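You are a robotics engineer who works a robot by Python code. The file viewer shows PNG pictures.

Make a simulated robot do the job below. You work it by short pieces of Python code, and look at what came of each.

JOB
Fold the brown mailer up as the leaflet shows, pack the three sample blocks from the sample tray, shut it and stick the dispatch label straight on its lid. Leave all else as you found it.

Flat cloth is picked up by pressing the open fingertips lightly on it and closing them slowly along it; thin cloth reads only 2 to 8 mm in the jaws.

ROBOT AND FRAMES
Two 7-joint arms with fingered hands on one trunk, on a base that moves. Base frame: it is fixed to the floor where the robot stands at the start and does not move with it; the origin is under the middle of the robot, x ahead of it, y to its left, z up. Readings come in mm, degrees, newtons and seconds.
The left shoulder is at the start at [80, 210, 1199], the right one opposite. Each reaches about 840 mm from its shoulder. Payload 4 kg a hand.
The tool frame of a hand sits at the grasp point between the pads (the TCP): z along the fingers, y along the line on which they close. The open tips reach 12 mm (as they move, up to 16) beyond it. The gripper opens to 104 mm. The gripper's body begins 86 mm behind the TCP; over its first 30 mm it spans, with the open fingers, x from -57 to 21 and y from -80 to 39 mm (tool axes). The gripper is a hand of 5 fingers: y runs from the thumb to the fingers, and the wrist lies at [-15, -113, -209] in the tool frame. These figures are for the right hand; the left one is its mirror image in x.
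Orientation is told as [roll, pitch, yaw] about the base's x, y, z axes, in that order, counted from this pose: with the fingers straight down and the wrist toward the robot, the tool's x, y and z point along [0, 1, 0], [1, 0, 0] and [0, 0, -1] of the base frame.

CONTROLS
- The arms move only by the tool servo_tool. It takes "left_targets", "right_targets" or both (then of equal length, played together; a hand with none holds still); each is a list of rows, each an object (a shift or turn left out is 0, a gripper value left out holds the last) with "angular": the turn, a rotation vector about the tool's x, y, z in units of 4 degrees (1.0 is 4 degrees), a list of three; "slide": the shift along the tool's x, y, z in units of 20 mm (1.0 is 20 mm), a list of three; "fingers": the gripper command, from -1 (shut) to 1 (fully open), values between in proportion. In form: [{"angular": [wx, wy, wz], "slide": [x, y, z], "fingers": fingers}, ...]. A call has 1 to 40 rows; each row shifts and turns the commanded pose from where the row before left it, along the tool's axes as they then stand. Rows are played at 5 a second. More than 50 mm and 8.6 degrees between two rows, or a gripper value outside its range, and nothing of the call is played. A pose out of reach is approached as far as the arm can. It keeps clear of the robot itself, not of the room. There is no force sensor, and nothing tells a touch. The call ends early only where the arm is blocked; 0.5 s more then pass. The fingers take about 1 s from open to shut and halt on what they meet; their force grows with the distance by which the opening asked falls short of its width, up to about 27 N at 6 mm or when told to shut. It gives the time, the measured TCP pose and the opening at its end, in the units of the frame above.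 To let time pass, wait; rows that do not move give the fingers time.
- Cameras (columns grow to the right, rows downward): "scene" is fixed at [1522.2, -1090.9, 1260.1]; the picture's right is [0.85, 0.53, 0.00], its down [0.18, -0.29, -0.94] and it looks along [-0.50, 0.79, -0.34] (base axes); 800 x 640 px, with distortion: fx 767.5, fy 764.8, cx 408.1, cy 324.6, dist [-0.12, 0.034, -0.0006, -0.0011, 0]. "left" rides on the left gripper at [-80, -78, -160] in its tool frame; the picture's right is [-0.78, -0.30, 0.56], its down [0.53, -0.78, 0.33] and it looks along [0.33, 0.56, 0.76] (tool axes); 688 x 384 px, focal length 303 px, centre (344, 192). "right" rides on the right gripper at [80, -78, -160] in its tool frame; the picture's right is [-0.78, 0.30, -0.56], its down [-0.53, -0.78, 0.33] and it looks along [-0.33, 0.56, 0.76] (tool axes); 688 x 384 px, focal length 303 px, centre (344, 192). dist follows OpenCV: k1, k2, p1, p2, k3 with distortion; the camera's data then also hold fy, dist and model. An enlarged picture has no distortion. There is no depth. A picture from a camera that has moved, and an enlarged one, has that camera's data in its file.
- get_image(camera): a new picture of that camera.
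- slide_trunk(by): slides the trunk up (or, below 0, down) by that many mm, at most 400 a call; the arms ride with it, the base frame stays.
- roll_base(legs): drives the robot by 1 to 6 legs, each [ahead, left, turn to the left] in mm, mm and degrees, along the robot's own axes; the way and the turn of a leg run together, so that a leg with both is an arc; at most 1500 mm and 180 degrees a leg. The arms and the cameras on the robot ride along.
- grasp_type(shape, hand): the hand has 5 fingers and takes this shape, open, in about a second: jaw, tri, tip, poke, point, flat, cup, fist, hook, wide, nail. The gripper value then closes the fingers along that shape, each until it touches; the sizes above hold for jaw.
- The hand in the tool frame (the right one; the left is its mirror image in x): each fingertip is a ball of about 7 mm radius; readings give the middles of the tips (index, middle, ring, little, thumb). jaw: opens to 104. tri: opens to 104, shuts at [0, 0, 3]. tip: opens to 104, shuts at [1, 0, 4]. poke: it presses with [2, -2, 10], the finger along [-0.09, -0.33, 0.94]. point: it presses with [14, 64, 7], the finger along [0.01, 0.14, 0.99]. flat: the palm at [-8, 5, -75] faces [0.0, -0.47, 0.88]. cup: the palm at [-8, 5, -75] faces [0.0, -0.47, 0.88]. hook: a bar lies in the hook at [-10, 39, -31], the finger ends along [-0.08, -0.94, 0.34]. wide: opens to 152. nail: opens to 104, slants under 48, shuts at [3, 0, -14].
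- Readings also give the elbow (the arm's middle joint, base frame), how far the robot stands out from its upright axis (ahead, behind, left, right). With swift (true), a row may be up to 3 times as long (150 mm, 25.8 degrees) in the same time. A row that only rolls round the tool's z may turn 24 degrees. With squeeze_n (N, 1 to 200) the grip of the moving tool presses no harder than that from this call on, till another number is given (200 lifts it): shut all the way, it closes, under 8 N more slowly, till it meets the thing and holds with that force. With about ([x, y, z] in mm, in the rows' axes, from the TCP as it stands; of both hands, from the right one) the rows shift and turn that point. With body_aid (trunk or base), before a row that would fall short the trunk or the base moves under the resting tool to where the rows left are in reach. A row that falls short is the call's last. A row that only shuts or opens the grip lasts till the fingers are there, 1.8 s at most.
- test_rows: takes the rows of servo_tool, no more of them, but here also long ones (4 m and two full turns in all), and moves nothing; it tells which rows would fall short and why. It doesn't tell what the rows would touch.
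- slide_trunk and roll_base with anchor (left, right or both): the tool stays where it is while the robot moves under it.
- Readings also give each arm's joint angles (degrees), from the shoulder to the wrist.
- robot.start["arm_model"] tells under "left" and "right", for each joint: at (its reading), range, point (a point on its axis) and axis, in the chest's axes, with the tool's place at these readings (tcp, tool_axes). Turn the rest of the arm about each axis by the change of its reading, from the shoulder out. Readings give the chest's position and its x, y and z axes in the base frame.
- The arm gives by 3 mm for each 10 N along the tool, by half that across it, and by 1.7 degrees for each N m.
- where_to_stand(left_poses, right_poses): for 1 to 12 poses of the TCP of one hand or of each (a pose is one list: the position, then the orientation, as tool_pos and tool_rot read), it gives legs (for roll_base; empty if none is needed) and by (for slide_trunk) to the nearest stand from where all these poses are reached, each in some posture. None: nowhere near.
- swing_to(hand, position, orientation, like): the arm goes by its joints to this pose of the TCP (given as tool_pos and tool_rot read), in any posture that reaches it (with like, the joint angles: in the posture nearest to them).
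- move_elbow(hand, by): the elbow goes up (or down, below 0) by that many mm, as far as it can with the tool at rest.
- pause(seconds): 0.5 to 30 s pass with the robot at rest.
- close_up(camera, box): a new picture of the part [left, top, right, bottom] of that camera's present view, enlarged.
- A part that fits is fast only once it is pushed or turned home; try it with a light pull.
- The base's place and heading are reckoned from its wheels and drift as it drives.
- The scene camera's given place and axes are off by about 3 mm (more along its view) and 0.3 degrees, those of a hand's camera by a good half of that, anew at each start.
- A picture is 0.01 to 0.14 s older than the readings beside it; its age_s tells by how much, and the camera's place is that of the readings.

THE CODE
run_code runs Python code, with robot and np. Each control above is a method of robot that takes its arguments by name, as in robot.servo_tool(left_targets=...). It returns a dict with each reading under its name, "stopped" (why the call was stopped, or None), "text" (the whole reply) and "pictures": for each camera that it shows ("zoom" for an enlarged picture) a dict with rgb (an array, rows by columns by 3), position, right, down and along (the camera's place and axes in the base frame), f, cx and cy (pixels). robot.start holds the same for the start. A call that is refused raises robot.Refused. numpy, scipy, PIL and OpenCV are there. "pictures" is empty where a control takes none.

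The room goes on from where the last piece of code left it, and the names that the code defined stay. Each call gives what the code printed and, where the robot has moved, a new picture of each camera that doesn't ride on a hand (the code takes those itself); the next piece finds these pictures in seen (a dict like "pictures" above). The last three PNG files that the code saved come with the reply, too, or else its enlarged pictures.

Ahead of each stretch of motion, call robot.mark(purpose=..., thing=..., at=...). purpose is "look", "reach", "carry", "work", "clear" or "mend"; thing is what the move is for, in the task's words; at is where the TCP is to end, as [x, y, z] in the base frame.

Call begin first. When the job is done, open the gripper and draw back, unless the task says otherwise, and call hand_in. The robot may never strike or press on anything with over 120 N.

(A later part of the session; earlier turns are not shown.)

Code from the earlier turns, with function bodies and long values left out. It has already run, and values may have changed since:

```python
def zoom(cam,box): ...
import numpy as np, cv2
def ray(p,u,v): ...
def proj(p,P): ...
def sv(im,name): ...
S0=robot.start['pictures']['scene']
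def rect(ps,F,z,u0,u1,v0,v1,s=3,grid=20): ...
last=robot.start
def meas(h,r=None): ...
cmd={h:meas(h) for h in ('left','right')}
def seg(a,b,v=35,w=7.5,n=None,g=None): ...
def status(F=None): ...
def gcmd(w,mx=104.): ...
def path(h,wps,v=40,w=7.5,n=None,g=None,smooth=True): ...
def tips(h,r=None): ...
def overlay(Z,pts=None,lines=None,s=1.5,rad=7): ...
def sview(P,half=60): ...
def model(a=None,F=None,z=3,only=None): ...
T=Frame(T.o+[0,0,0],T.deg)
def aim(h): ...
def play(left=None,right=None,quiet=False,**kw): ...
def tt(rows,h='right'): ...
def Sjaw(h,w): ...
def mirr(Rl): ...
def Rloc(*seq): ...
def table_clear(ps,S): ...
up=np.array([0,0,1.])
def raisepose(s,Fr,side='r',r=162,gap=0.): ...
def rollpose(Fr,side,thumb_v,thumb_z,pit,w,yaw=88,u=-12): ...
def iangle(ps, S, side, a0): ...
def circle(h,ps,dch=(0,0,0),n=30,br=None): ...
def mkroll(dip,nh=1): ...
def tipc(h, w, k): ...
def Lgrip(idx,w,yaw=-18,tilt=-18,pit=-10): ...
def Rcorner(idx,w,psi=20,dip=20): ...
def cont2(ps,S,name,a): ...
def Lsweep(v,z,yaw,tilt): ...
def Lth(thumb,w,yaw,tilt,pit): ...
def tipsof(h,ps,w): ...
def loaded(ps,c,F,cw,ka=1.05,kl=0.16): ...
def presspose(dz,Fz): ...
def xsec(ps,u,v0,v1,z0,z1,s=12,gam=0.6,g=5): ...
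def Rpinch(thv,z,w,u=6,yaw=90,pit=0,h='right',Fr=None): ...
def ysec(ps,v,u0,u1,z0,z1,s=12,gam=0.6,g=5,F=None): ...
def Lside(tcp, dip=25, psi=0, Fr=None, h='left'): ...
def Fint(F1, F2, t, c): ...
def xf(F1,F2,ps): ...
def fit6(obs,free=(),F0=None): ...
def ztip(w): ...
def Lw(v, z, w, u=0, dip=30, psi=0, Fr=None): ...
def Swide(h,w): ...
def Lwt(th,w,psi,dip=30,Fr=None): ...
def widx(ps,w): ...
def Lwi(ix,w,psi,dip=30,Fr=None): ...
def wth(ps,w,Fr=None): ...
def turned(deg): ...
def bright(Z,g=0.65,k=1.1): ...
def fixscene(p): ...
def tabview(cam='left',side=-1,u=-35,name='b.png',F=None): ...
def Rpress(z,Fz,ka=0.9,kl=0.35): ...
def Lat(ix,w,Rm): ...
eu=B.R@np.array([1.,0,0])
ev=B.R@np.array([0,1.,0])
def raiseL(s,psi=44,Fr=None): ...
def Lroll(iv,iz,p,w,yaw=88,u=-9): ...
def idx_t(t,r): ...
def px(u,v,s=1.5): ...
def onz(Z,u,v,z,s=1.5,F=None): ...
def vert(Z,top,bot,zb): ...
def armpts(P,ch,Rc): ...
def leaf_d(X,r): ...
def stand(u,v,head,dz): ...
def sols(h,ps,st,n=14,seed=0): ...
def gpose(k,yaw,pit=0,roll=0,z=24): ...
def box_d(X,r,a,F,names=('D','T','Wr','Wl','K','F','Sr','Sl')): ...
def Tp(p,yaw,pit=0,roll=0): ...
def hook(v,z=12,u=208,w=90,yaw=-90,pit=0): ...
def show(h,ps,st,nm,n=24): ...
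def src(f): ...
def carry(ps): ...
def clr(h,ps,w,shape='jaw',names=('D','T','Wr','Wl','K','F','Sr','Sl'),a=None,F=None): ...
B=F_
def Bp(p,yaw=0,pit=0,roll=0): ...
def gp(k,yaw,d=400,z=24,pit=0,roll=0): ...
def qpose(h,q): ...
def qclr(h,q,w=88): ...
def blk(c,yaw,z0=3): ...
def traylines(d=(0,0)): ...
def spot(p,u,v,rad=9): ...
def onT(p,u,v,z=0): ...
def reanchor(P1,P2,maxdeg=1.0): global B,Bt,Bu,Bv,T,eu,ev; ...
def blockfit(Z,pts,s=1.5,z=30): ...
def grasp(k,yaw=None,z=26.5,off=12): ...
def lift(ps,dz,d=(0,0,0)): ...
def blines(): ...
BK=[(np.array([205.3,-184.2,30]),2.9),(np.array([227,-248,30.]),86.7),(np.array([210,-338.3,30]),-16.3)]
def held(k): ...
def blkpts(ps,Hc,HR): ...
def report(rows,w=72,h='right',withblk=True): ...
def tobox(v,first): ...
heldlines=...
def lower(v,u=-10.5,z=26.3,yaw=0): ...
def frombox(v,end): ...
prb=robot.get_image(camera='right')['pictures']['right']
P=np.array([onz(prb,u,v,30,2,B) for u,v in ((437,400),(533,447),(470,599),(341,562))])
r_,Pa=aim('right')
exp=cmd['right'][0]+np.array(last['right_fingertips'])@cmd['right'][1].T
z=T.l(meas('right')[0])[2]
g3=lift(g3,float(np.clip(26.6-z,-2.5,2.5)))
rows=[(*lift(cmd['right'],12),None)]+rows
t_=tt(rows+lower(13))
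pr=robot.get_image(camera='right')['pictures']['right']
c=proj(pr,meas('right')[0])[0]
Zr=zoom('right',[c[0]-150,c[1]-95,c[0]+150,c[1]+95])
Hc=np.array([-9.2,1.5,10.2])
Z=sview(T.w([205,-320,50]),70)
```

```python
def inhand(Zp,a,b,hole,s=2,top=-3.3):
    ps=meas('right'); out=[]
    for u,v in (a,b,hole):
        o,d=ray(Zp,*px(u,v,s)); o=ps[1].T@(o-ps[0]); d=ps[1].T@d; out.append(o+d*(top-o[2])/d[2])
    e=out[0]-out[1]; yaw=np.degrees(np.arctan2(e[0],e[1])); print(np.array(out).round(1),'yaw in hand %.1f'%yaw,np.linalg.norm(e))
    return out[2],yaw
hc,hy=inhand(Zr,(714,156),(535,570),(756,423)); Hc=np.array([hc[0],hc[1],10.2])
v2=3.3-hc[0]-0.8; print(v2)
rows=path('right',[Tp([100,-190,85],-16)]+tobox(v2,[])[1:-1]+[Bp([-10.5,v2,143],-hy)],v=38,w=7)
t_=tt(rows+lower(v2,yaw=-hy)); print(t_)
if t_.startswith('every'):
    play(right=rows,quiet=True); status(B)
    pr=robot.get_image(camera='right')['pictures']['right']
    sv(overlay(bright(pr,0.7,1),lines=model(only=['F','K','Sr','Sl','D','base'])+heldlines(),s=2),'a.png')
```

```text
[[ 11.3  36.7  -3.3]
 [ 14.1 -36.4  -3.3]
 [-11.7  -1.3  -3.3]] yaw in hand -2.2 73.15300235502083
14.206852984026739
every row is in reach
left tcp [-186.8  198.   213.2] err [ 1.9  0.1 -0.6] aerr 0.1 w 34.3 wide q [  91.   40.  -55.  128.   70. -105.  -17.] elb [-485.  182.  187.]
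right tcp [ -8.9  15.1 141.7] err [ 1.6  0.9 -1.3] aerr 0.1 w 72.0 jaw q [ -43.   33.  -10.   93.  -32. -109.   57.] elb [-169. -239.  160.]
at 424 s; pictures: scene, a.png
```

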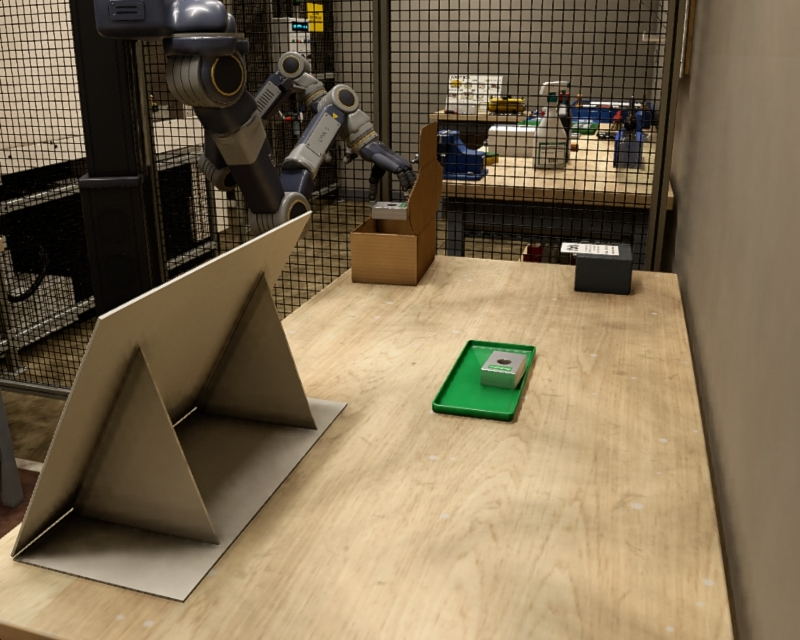

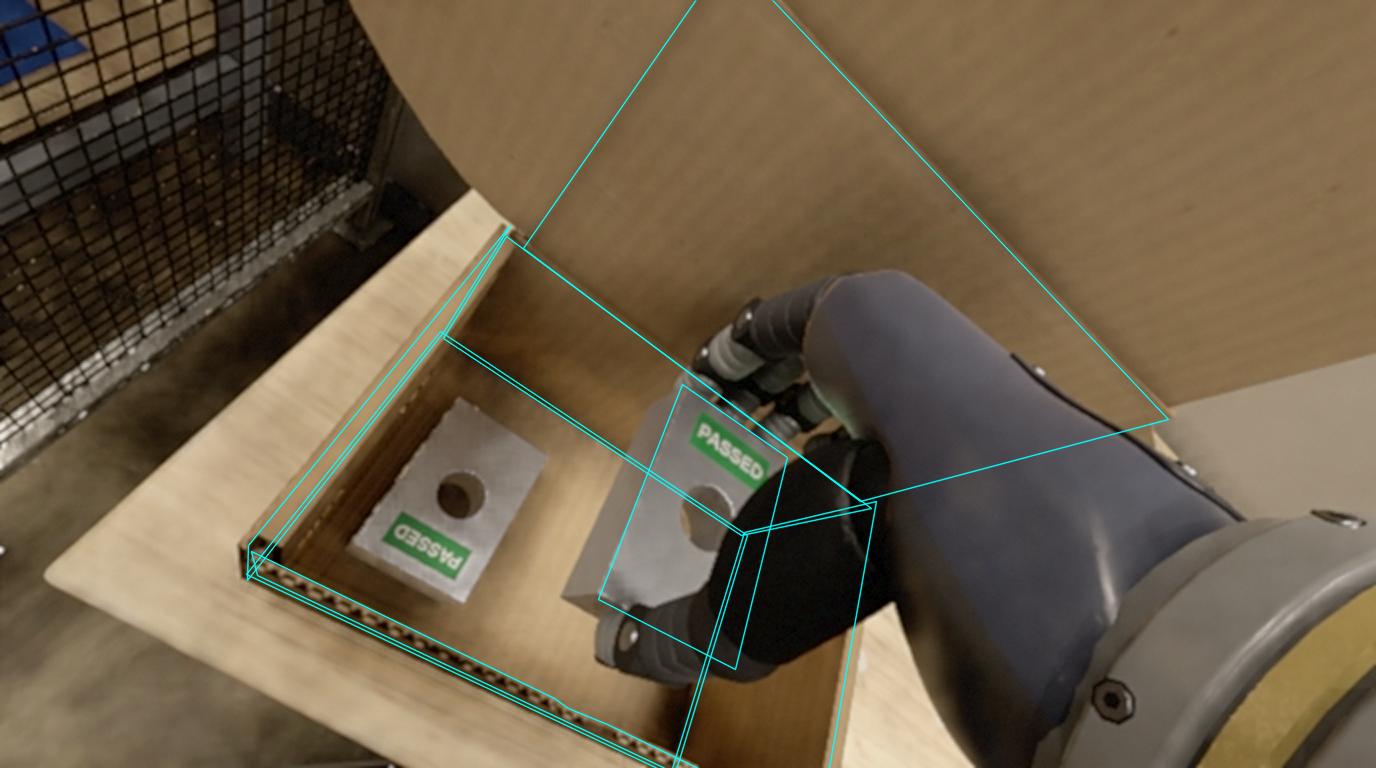

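```python
P=np.array([onz(pr,u,v,30,2,B) for u,v in ((460,398),(547,458),(465,602),(352,538))]); print(P.round(1))
vb=min(P[1,1],P[2,1]); v2=min(v2,vb-4.5-24.6-hc[0]-0.9); print(v2)
play(right=lower(v2,yaw=-hy),quiet=True); status(B)
robot.mark(purpose='clear',thing='second sample block',at=[float(x) for x in B.w([-10,v2,135])])
play(right=[(*cmd['right'],gcmd(82))],quiet=True); print(B.l(tips('right')))
pr=robot.get_image(camera='right')['pictures']['right']
sv(overlay(bright(pr,0.6,1.1),s=2),'a.png')
Z=sview(T.w([205,-260,20]),80); sv(overlay(Z,lines=blk(*BK[1])),'b.png')
```

```text
[[ 30.1  81.3  30. ]
 [ 28.   32.4  30. ]
 [-44.6  33.   30. ]
 [-42.9  84.1  30. ]]
14.14141295415198
left tcp [-186.8  198.2  213.2] err [ 1.9  0.4 -0.6] aerr 0.1 w 34.3 wide q [  91.   40.  -55.  128.   70. -105.  -18.] elb [-485.  182.  187.]
right tcp [-8.3 16.5 26.9] err [2.2 2.3 0.6] aerr 0.1 w 71.9 jaw q [-43.  22. -10.  83. -31. -92.  68.] elb [-191. -282.  137.]
[[ 38.8  24.4  22.5]
 [ 39.4   6.9  22.8]
 [ 41.5 -10.4  26.2]
 [ 41.1 -24.6  40.4]
 [-57.6  14.2  23.2]]
at 427 s; pictures: scene, a.png, b.png
```

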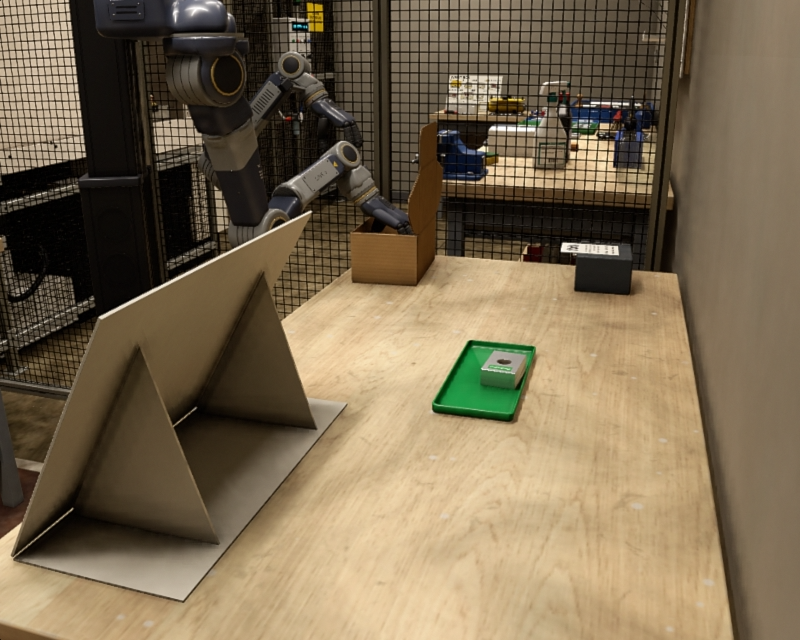

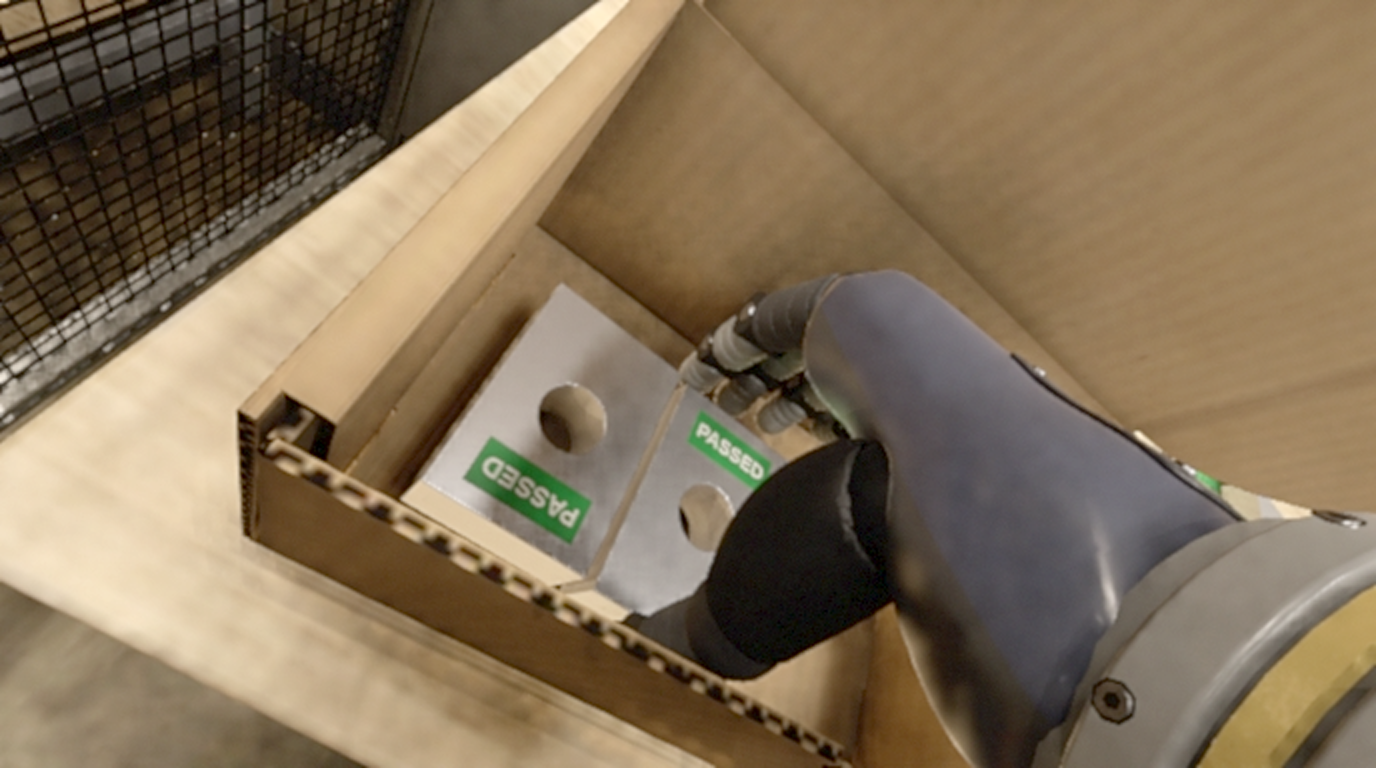

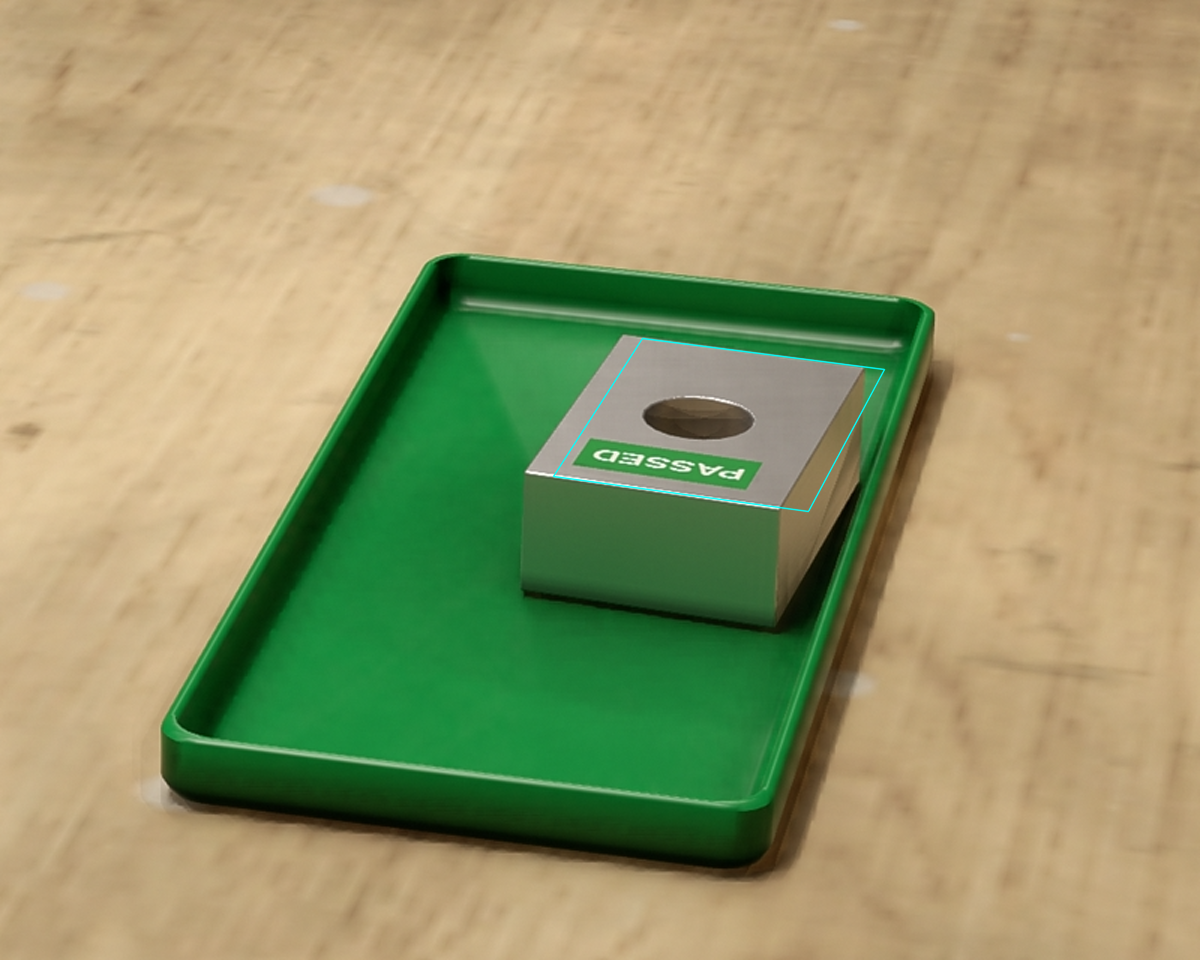

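```python
c,y=blockfit(Z,[(622,335),(863,366),(779,508),(524,472)])
BK[1]=(c+[0.8,2.5,0],y if y<0 else y-180); BK[2]=(None,0)
g2=grasp(1,off=11)
fb=frombox(v2,[Tp([60,-110,88],-42),Tp([175,-205,80],-76),lift(g2,42)]); fb[0]=Bp([-10.5,v2,122],2)
rows=path('right',fb,v=42,w=7.5)
rows=[(*Bp([-10,v2,42],-hy),None)]+[(x[0],x[1],gcmd(88) if i>6 else None) for i,x in enumerate(rows)]
t_=tt(rows+seg(lift(g2,42),g2)); print(len(rows),t_); report(rows+seg(lift(g2,42),g2),w=83,withblk=False)
```

```text
[ 222.7 -248.6   30. ] 74.6 x 49.3 yaw 85.8 (85.6 86.2)
22 every row is in reach
[-106.  278.   42.] [-46.  23.  -6.  84. -32. -94.  66.] 0 arm leaf 340 box 39 hand F -1 blk 0
[-106.  278.   67.] [-49.  25.  -2.  87. -34. -97.  62.] 0 arm leaf 349 box 64 hand F 0 blk 0
[-106.  278.  109.] [ -54.   29.    5.   90.  -38. -101.   56.] 0 arm leaf 364 box 96 hand F 1 blk 0
[-111.  252.  131.] [ -60.   26.   11.   99.  -43. -103.   55.] 0 arm leaf 363 box 111 hand F 14 blk 0
[-116.  213.  141.] [ -67.   20.   15.  109.  -48. -104.   59.] 0 arm leaf 344 box 130 hand F 21 blk 0
[-119.  172.  138.] [ -69.   13.   17.  115.  -50. -107.   63.] 0 arm leaf 314 box 130 hand F 18 blk 0
[-122.  132.  135.] [ -68.    6.   14.  121.  -51. -110.   67.] 0 arm leaf 281 box 131 hand Sr 18 blk 0
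[-125.   91.  132.] [ -63.   -1.    7.  126.  -53. -113.   73.] 0 arm leaf 248 box 138 hand Sr 44 blk 0
[-107.   56.  122.] [ -52.   -7.    4.  130.  -48. -108.   71.] 0 arm leaf 233 box 138 hand Wr 50 blk 0
[-86.  23. 111.] [ -41.  -12.    4.  132.  -42. -102.   66.] 0 arm leaf 234 box 129 hand Wr 60 blk 0
[-65. -11.  99.] [-31. -14.   7. 132. -36. -95.  59.] 0 arm leaf 246 box 117 hand Wr 81 blk 0
[-34. -37.  96.] [-23. -10.  11. 129. -32. -95.  53.] 0 arm leaf 258 box 100 hand Wr 77 blk 0
[ -1. -62.  93.] [-18.  -3.  16. 124. -31. -95.  49.] 0 arm leaf 266 box 91 hand Wr 55 blk 0
[ 31. -87.  90.] [-15.   4.  21. 117. -32. -96.  46.] 0 arm leaf 274 box 95 hand Wr 64 blk 0
[  63. -112.   88.] [-13.  12.  28. 110. -35. -95.  43.] 0 arm leaf 259 box 110 hand Wr 98 blk 0
[  87. -133.   86.] [-14.  18.  34. 103. -40. -93.  44.] 0 arm leaf 249 box 113 hand Wr 119 blk 0
[ 112. -153.   84.] [-14.  26.  41.  96. -47. -90.  45.] 0 arm leaf 242 box 102 hand Wr 133 blk 0
[ 137. -174.   83.] [-13.  34.  48.  88. -55. -86.  48.] 0 arm leaf 238 box 88 hand Wr 155 blk 0
[ 162. -194.   81.] [ -9.  43.  52.  78. -63. -82.  52.] 0 arm leaf 238 box 73 hand Wr 182 blk 0
[ 186. -213.   78.] [ -4.  50.  56.  67. -72. -80.  60.] 0 arm leaf 243 box 66 hand Wr 213 blk 0
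[ 210. -230.   73.] [  3.  57.  57.  55. -79. -79.  70.] 0 arm leaf 253 box 70 hand Wr 245 blk 0
[ 234. -247.   68.] [ 11.  63.  56.  39. -84. -81.  82.] 0 arm leaf 266 box 93 hand Wr 281 blk 0
[ 234. -247.   48.] [ 12.  62.  56.  36. -84. -79.  85.] 0 arm leaf 267 box 95 hand Wr 276 blk 0
[ 234. -247.   26.] [ 14.  61.  56.  32. -84. -77.  88.] 0 arm leaf 264 box 98 hand Wr 273 blk 0
at 427 s; pictures: scene
```

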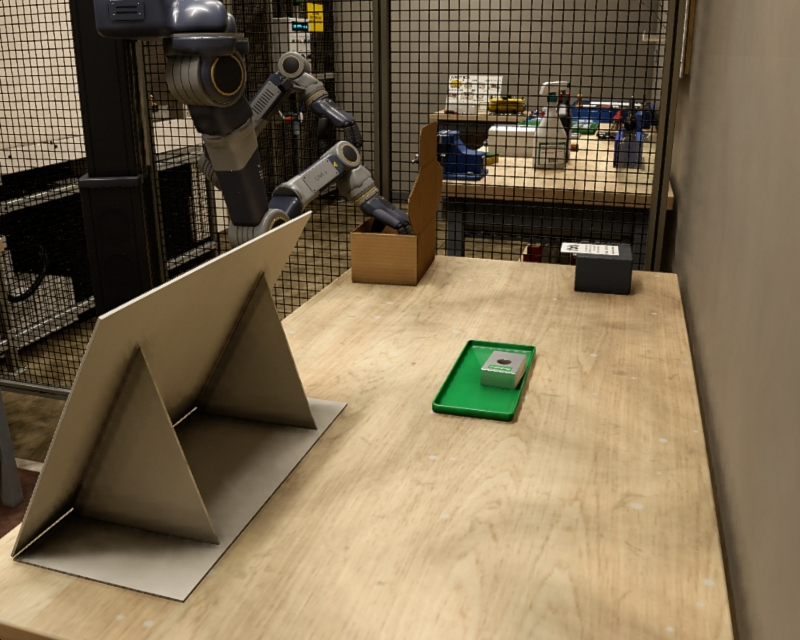

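```python
play(right=rows[:4],quiet=True)
prb=robot.get_image(camera='right')['pictures']['right']
sv(overlay(bright(prb,0.7,1),lines=model(only=['F','K','Sr','Sl','D','base']),s=2),'a.png')
robot.mark(purpose='reach',thing='third sample block',at=[float(x) for x in g2[0]])
play(right=rows[4:],quiet=True); status(T); print(qclr('right',np.array(last['right_joint angles'])))
pr=robot.get_image(camera='right')['pictures']['right']; c=proj(pr,T.w([222,-246,30]))[0]
Zr=zoom('right',[c[0]-160,c[1]-100,c[0]+160,c[1]+100])
sv(overlay(bright(Zr,0.8,1),lines=blines(),s=2),'b.png')
```

```text
left tcp [-296.   448.9  213.4] err [ 1.3  0.2 -0.4] aerr 0.1 w 34.3 wide q [  91.   40.  -55.  128.   70. -105.  -17.] elb [-588.  412.  186.]
right tcp [ 234.6 -248.1   69.2] err [ 0.1 -1.1  0.7] aerr 0.2 w 87.8 jaw q [ 18.  57.  30.  40. -61. -89.  84.] elb [-67. -74. 244.]
(array([ 232., -248.,   68.]), 246, 114, 57)
at 433 s; pictures: scene, a.png, b.png
```

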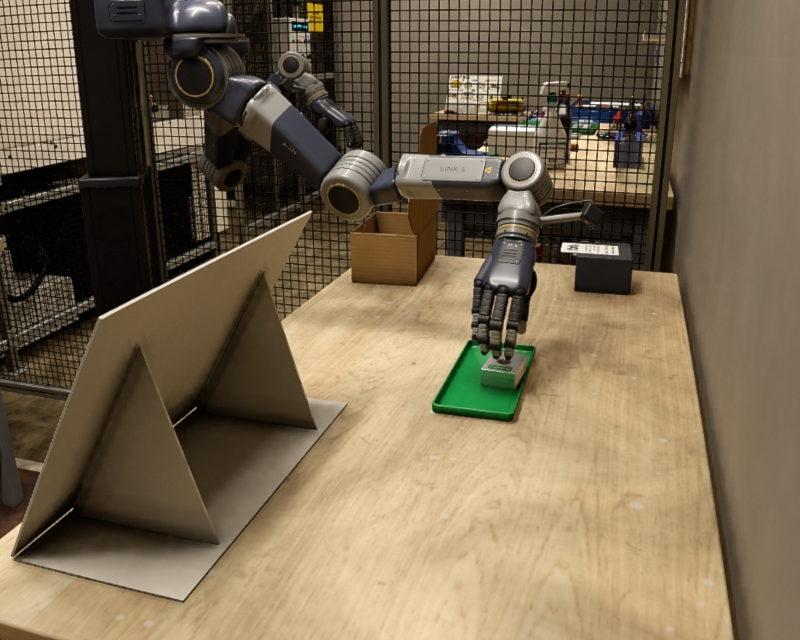

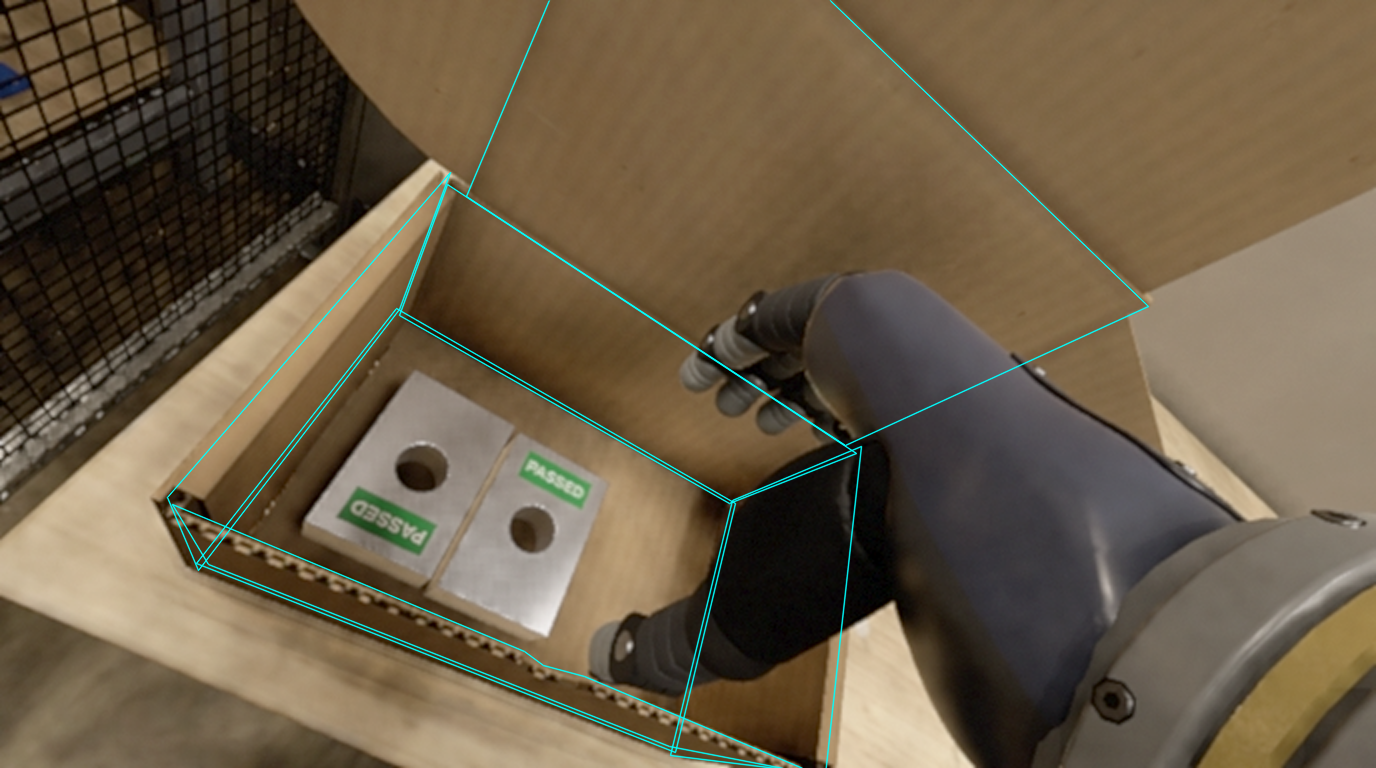

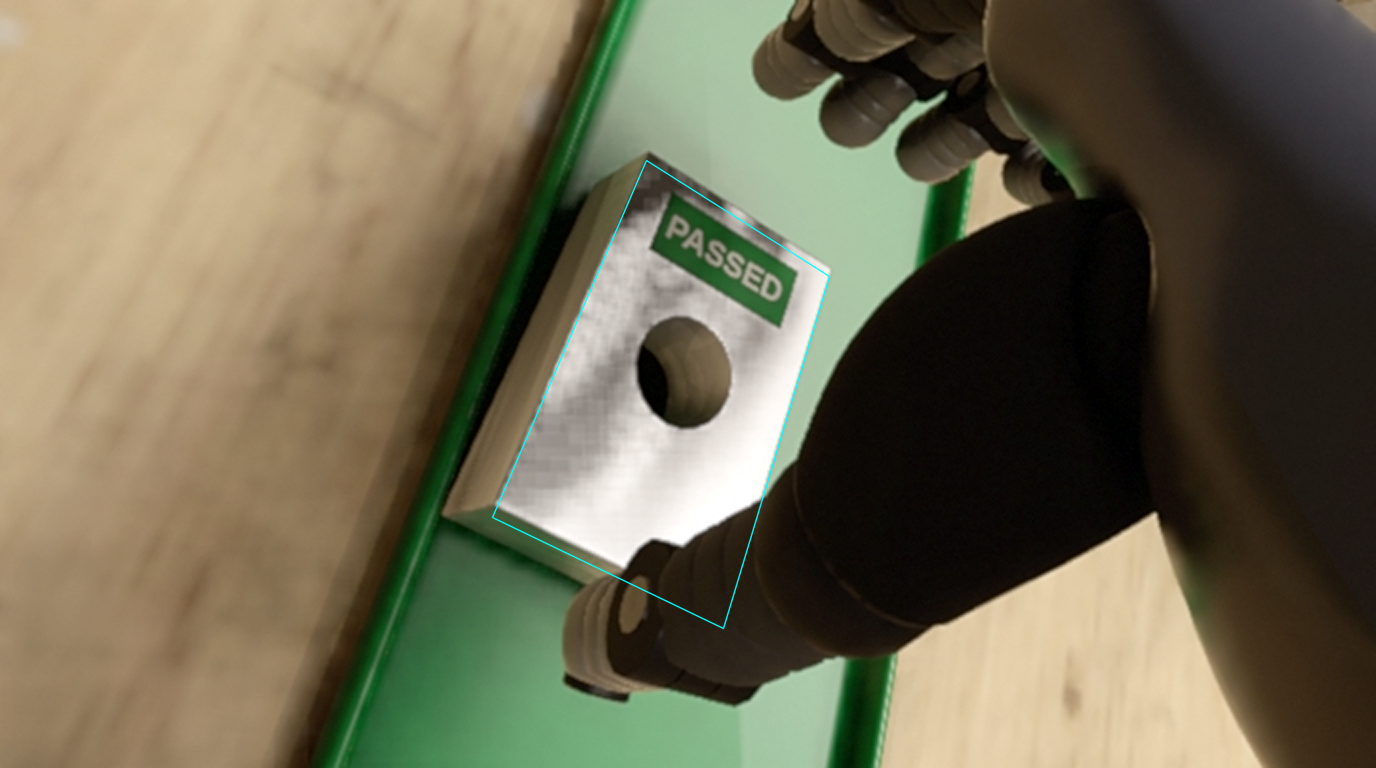

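```python
P=np.array([onz(prb,u,v,30,2,B) for u,v in ((519,433),(607,481),(548,636),(438,587))]); print(P.round(1)); vb=min(P[1,1],P[2,1])
BK[1]=(np.array([223.8,-248.4,30]),-94.2)
g2=grasp(1,off=11.5,z=25.3); g2=(g2[0]+ev*0.6,g2[1])
play(right=[(*lift(g2,20),None),(*lift(g2,6),gcmd(86)),(*g2,None),(*g2,-1.0)],quiet=True,squeeze_n=18); status(T); zg=T.l(meas('right')[0])[2]
if 66<last['right_grip_width']<76:
    robot.mark(purpose='carry',thing='third sample block',at=[float(x) for x in B.w([-10,-38,26])])
    play(right=[(*lift(g2,12,-eu*1),None),(*lift(g2,40,-eu*6),None)],quiet=True); print(last['right_fingertips'],last['right_grip_width'])
pr=robot.get_image(camera='right')['pictures']['right']; c=proj(pr,meas('right')[0])[0]
Zr=zoom('right',[c[0]-150,c[1]-95,c[0]+150,c[1]+95]); Hc=np.array([-11.5,0,zg-16.5])
sv(overlay(bright(Zr,0.8,1),lines=heldlines(),s=2),'a.png')
```

```text
[[ 26.3  29.7  30. ]
 [ 26.2 -18.3  30. ]
 [-48.  -19.   30. ]
 [-47.5  30.1  30. ]]
left tcp [-296.   448.9  213.4] err [ 1.3  0.2 -0.4] aerr 0.1 w 34.3 wide q [  91.   40.  -55.  128.   70. -105.  -17.] elb [-588.  412.  186.]
right tcp [ 235.9 -250.8   25.2] err [ 0.6 -2.1 -0.1] aerr 0.3 w 70.9 jaw q [ 20.  56.  29.  33. -61. -84.  89.] elb [-70. -83. 243.]
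[[6.2, 39.8, 4.9], [-10.5, 40.6, 3.9], [-27.4, 41.5, 1.3], [-41.7, 37.6, -11.5], [0.0, -44.4, 3.1]] 71.0
at 437 s; pictures: scene, a.png
```

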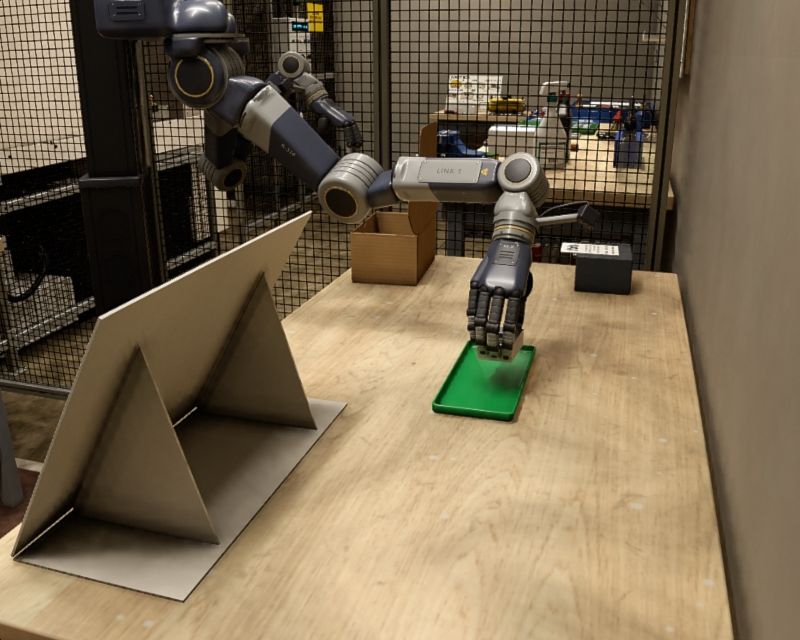

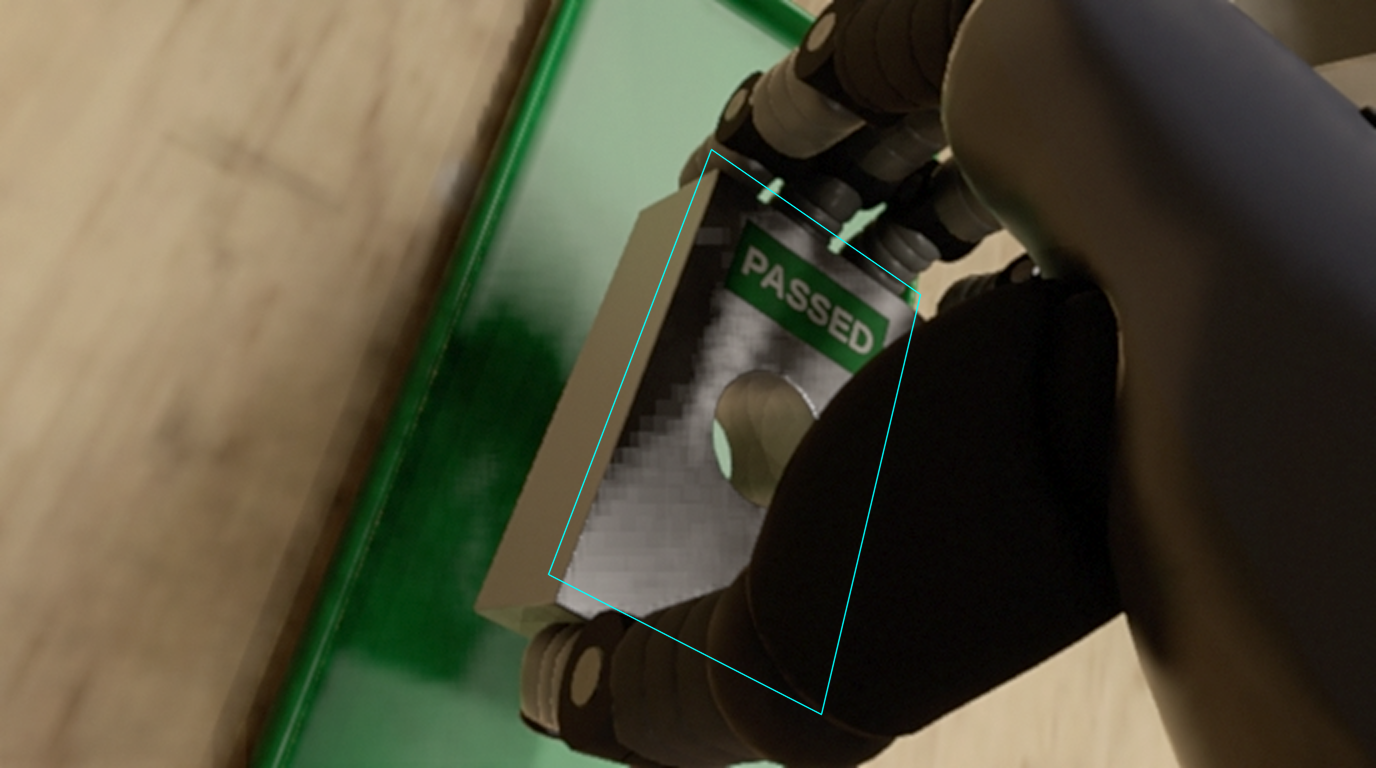

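```python
hc,hy=inhand(Zr,(719,168),(556,601),(768,438),top=zg-30); Hc=np.array([hc[0],hc[1],zg-16.5])
v3=vb-5.5-24.6-hc[0]-1.8; print(v3)
rows=path('right',[Tp([165,-200,82],-74),Tp([55,-108,88],-42),Tp([-62,-15,103],-18,-5,3),Tp([-125,85,146],-16,-10,8),Bp([-22,-82,155],-4,-5,5),Bp([-10.5,v3,142],-hy)],v=38,w=7.5)
t_=tt(rows+lower(v3,z=zg-0.4,yaw=-hy)); print(t_); report(rows[8:]+lower(v3,z=zg-0.4,yaw=-hy))
if t_.startswith('every'):
    play(right=rows,quiet=True); status(B)
    pr=robot.get_image(camera='right')['pictures']['right']
    sv(overlay(bright(pr,0.7,1),lines=model(only=['F','K','Sr','Sl','D','base'])+heldlines(),s=2),'a.png')
```

```text
[[ 10.3  34.9  -4.8]
 [ 10.6 -39.9  -4.8]
 [-13.8  -3.2  -4.8]] yaw in hand -0.2 74.8267270954138
-37.0543015856491
every row is in reach
[  8. -70.  94.] [-21.  -1.  22. 122. -31. -96.  48.] 0 arm leaf 268 box 92 hand Wr 56 blk 134
[-20. -48.  98.] [-24.  -7.  16. 127. -32. -96.  52.] 0 arm leaf 260 box 96 hand Wr 67 blk 121
[-49. -26. 101.] [-25. -12.   8. 131. -34. -96.  55.] 0 arm leaf 254 box 109 hand Wr 91 blk 112
[-71.   0. 109.] [-25. -13.  -2. 133. -40. -98.  59.] 0 arm leaf 251 box 122 hand Wr 74 blk 92
[-90.  29. 122.] [ -25.  -10.  -13.  133.  -46. -103.   63.] 0 arm leaf 249 box 135 hand Wr 56 blk 69
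[-108.   57.  134.] [ -25.   -5.  -23.  131.  -51. -109.   67.] 0 arm leaf 248 box 148 hand Wr 49 blk 61
[-125.   86.  146.] [ -29.    1.  -27.  128.  -54. -115.   70.] 1 arm leaf 253 box 151 hand Sr 54 blk 43
[-120.  122.  149.] [ -35.    7.  -21.  124.  -48. -115.   65.] 0 arm leaf 271 box 145 hand Sr 34 blk 20
[-115.  158.  153.] [ -42.   13.  -11.  120.  -44. -113.   60.] 0 arm leaf 296 box 136 hand Sr 32 blk 19
[-109.  193.  152.] [ -50.   19.   -0.  113.  -41. -110.   54.] 0 arm leaf 328 box 117 hand D 22 blk 18
[-103.  227.  142.] [ -57.   26.   11.  103.  -41. -108.   48.] 0 arm leaf 361 box 97 hand D 10 blk 23
[-103.  227.  120.] [ -62.   24.   17.  102.  -42. -103.   49.] 0 arm leaf 359 box 97 hand D 10 blk 18
[-103.  227.   92.] [-65.  21.  20. 100. -41. -99.  52.] 0 arm leaf 350 box 89 hand F 6 blk 17
[-103.  227.   64.] [-65.  18.  21.  97. -40. -95.  56.] 0 arm leaf 337 box 61 hand F 5 blk 16
[-103.  227.   42.] [-65.  16.  20.  95. -39. -92.  59.] 0 arm leaf 326 box 39 hand F 4 blk 15
[-103.  227.   31.] [-63.  15.  18.  93. -38. -91.  61.] 0 arm leaf 321 box 28 hand F 4 blk 14
[-103.  227.   25.] [-62.  14.  17.  93. -38. -90.  62.] 0 arm leaf 318 box 22 hand F 3 blk 14
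left tcp [-187.2  198.1  213.5] err [ 1.5  0.3 -0.3] aerr 0.0 w 34.3 wide q [  91.   40.  -55.  128.   70. -105.  -18.] elb [-480.  182.  184.]
right tcp [-10.4 -36.1 141. ] err [ 0.1  0.9 -1. ] aerr 0.4 w 70.9 jaw q [ -42.   26.   -8.  103.  -34. -112.   54.] elb [-186. -265.  147.]
at 441 s; pictures: scene, a.png
```

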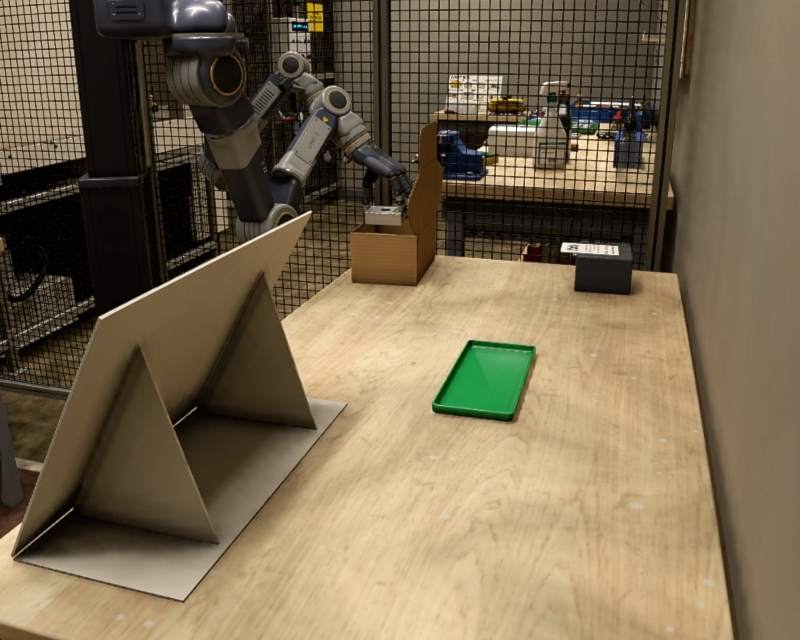

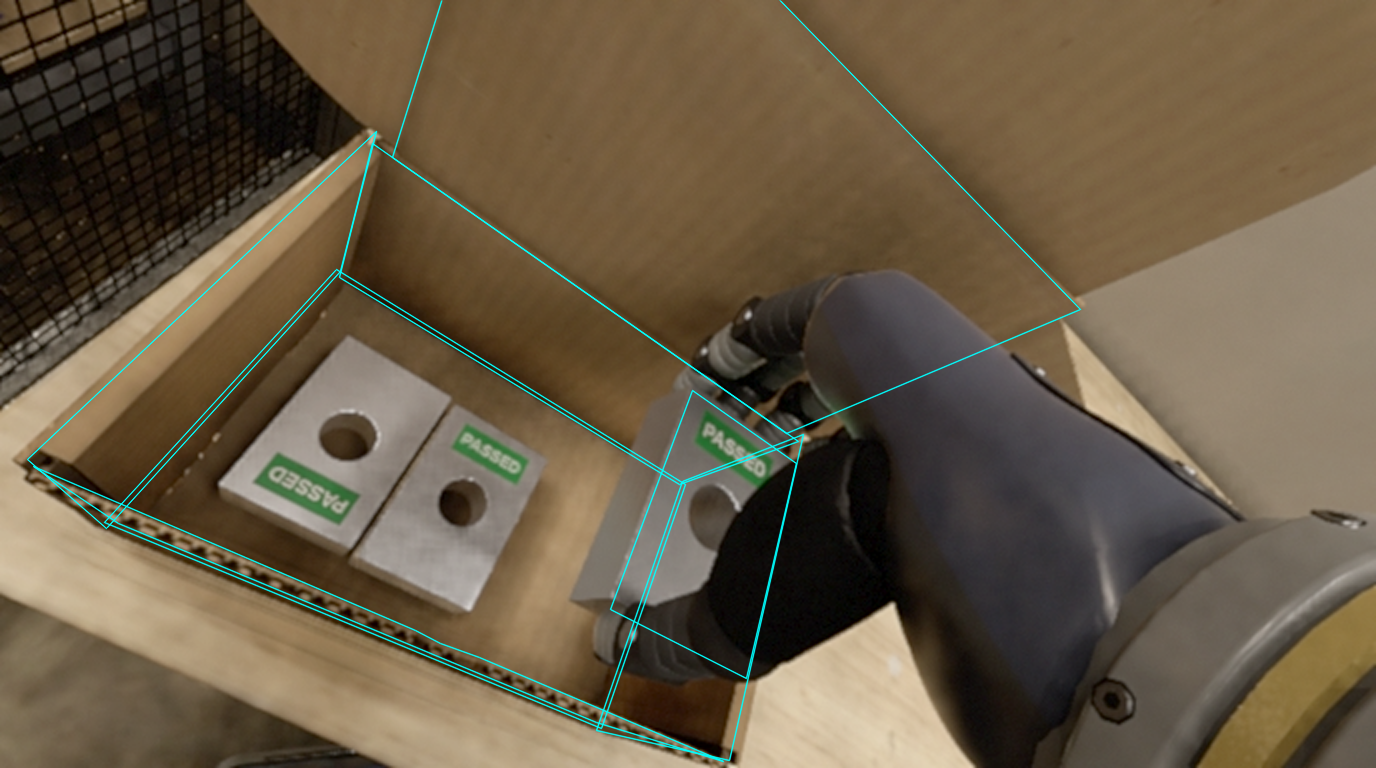

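```python
play(right=lower(v3,u=-9.5,z=zg-0.3,yaw=-hy),quiet=True); status(B)
robot.mark(purpose='clear',thing='third sample block',at=[float(x) for x in B.w([-10,v3,135])])
play(right=[(*cmd['right'],gcmd(82))],quiet=True); print(B.l(tips('right')))
pr=robot.get_image(camera='right')['pictures']['right']
sv(overlay(bright(pr,0.6,1.1),s=2),'a.png')
Z=sview(T.w([205,-260,10]),80); sv(rect([Z],T,14,130,280,-410,-115,s=4,grid=20),'b.png')
sv(rect([fixscene(S0)],T,14,130,280,-765,-470,s=4,grid=20),'c.png')
```

```text
left tcp [-187.7  199.3  213.7] err [ 1.   1.4 -0.1] aerr 0.1 w 34.3 wide q [  91.   40.  -55.  128.   70. -105.  -18.] elb [-478.  183.  186.]
right tcp [ -9.1 -35.6  24.2] err [ 0.4  1.5 -0.7] aerr 0.1 w 70.7 jaw q [-42.  14.  -8.  92. -33. -93.  66.] elb [-210. -320.  130.]
[[ 38.6 -30.   21.3]
 [ 38.9 -47.9  20.2]
 [ 39.9 -63.5  24.4]
 [ 38.1 -77.7  39. ]
 [-57.6 -36.6  21.4]]
at 444 s; pictures: scene, a.png, b.png, c.png
```

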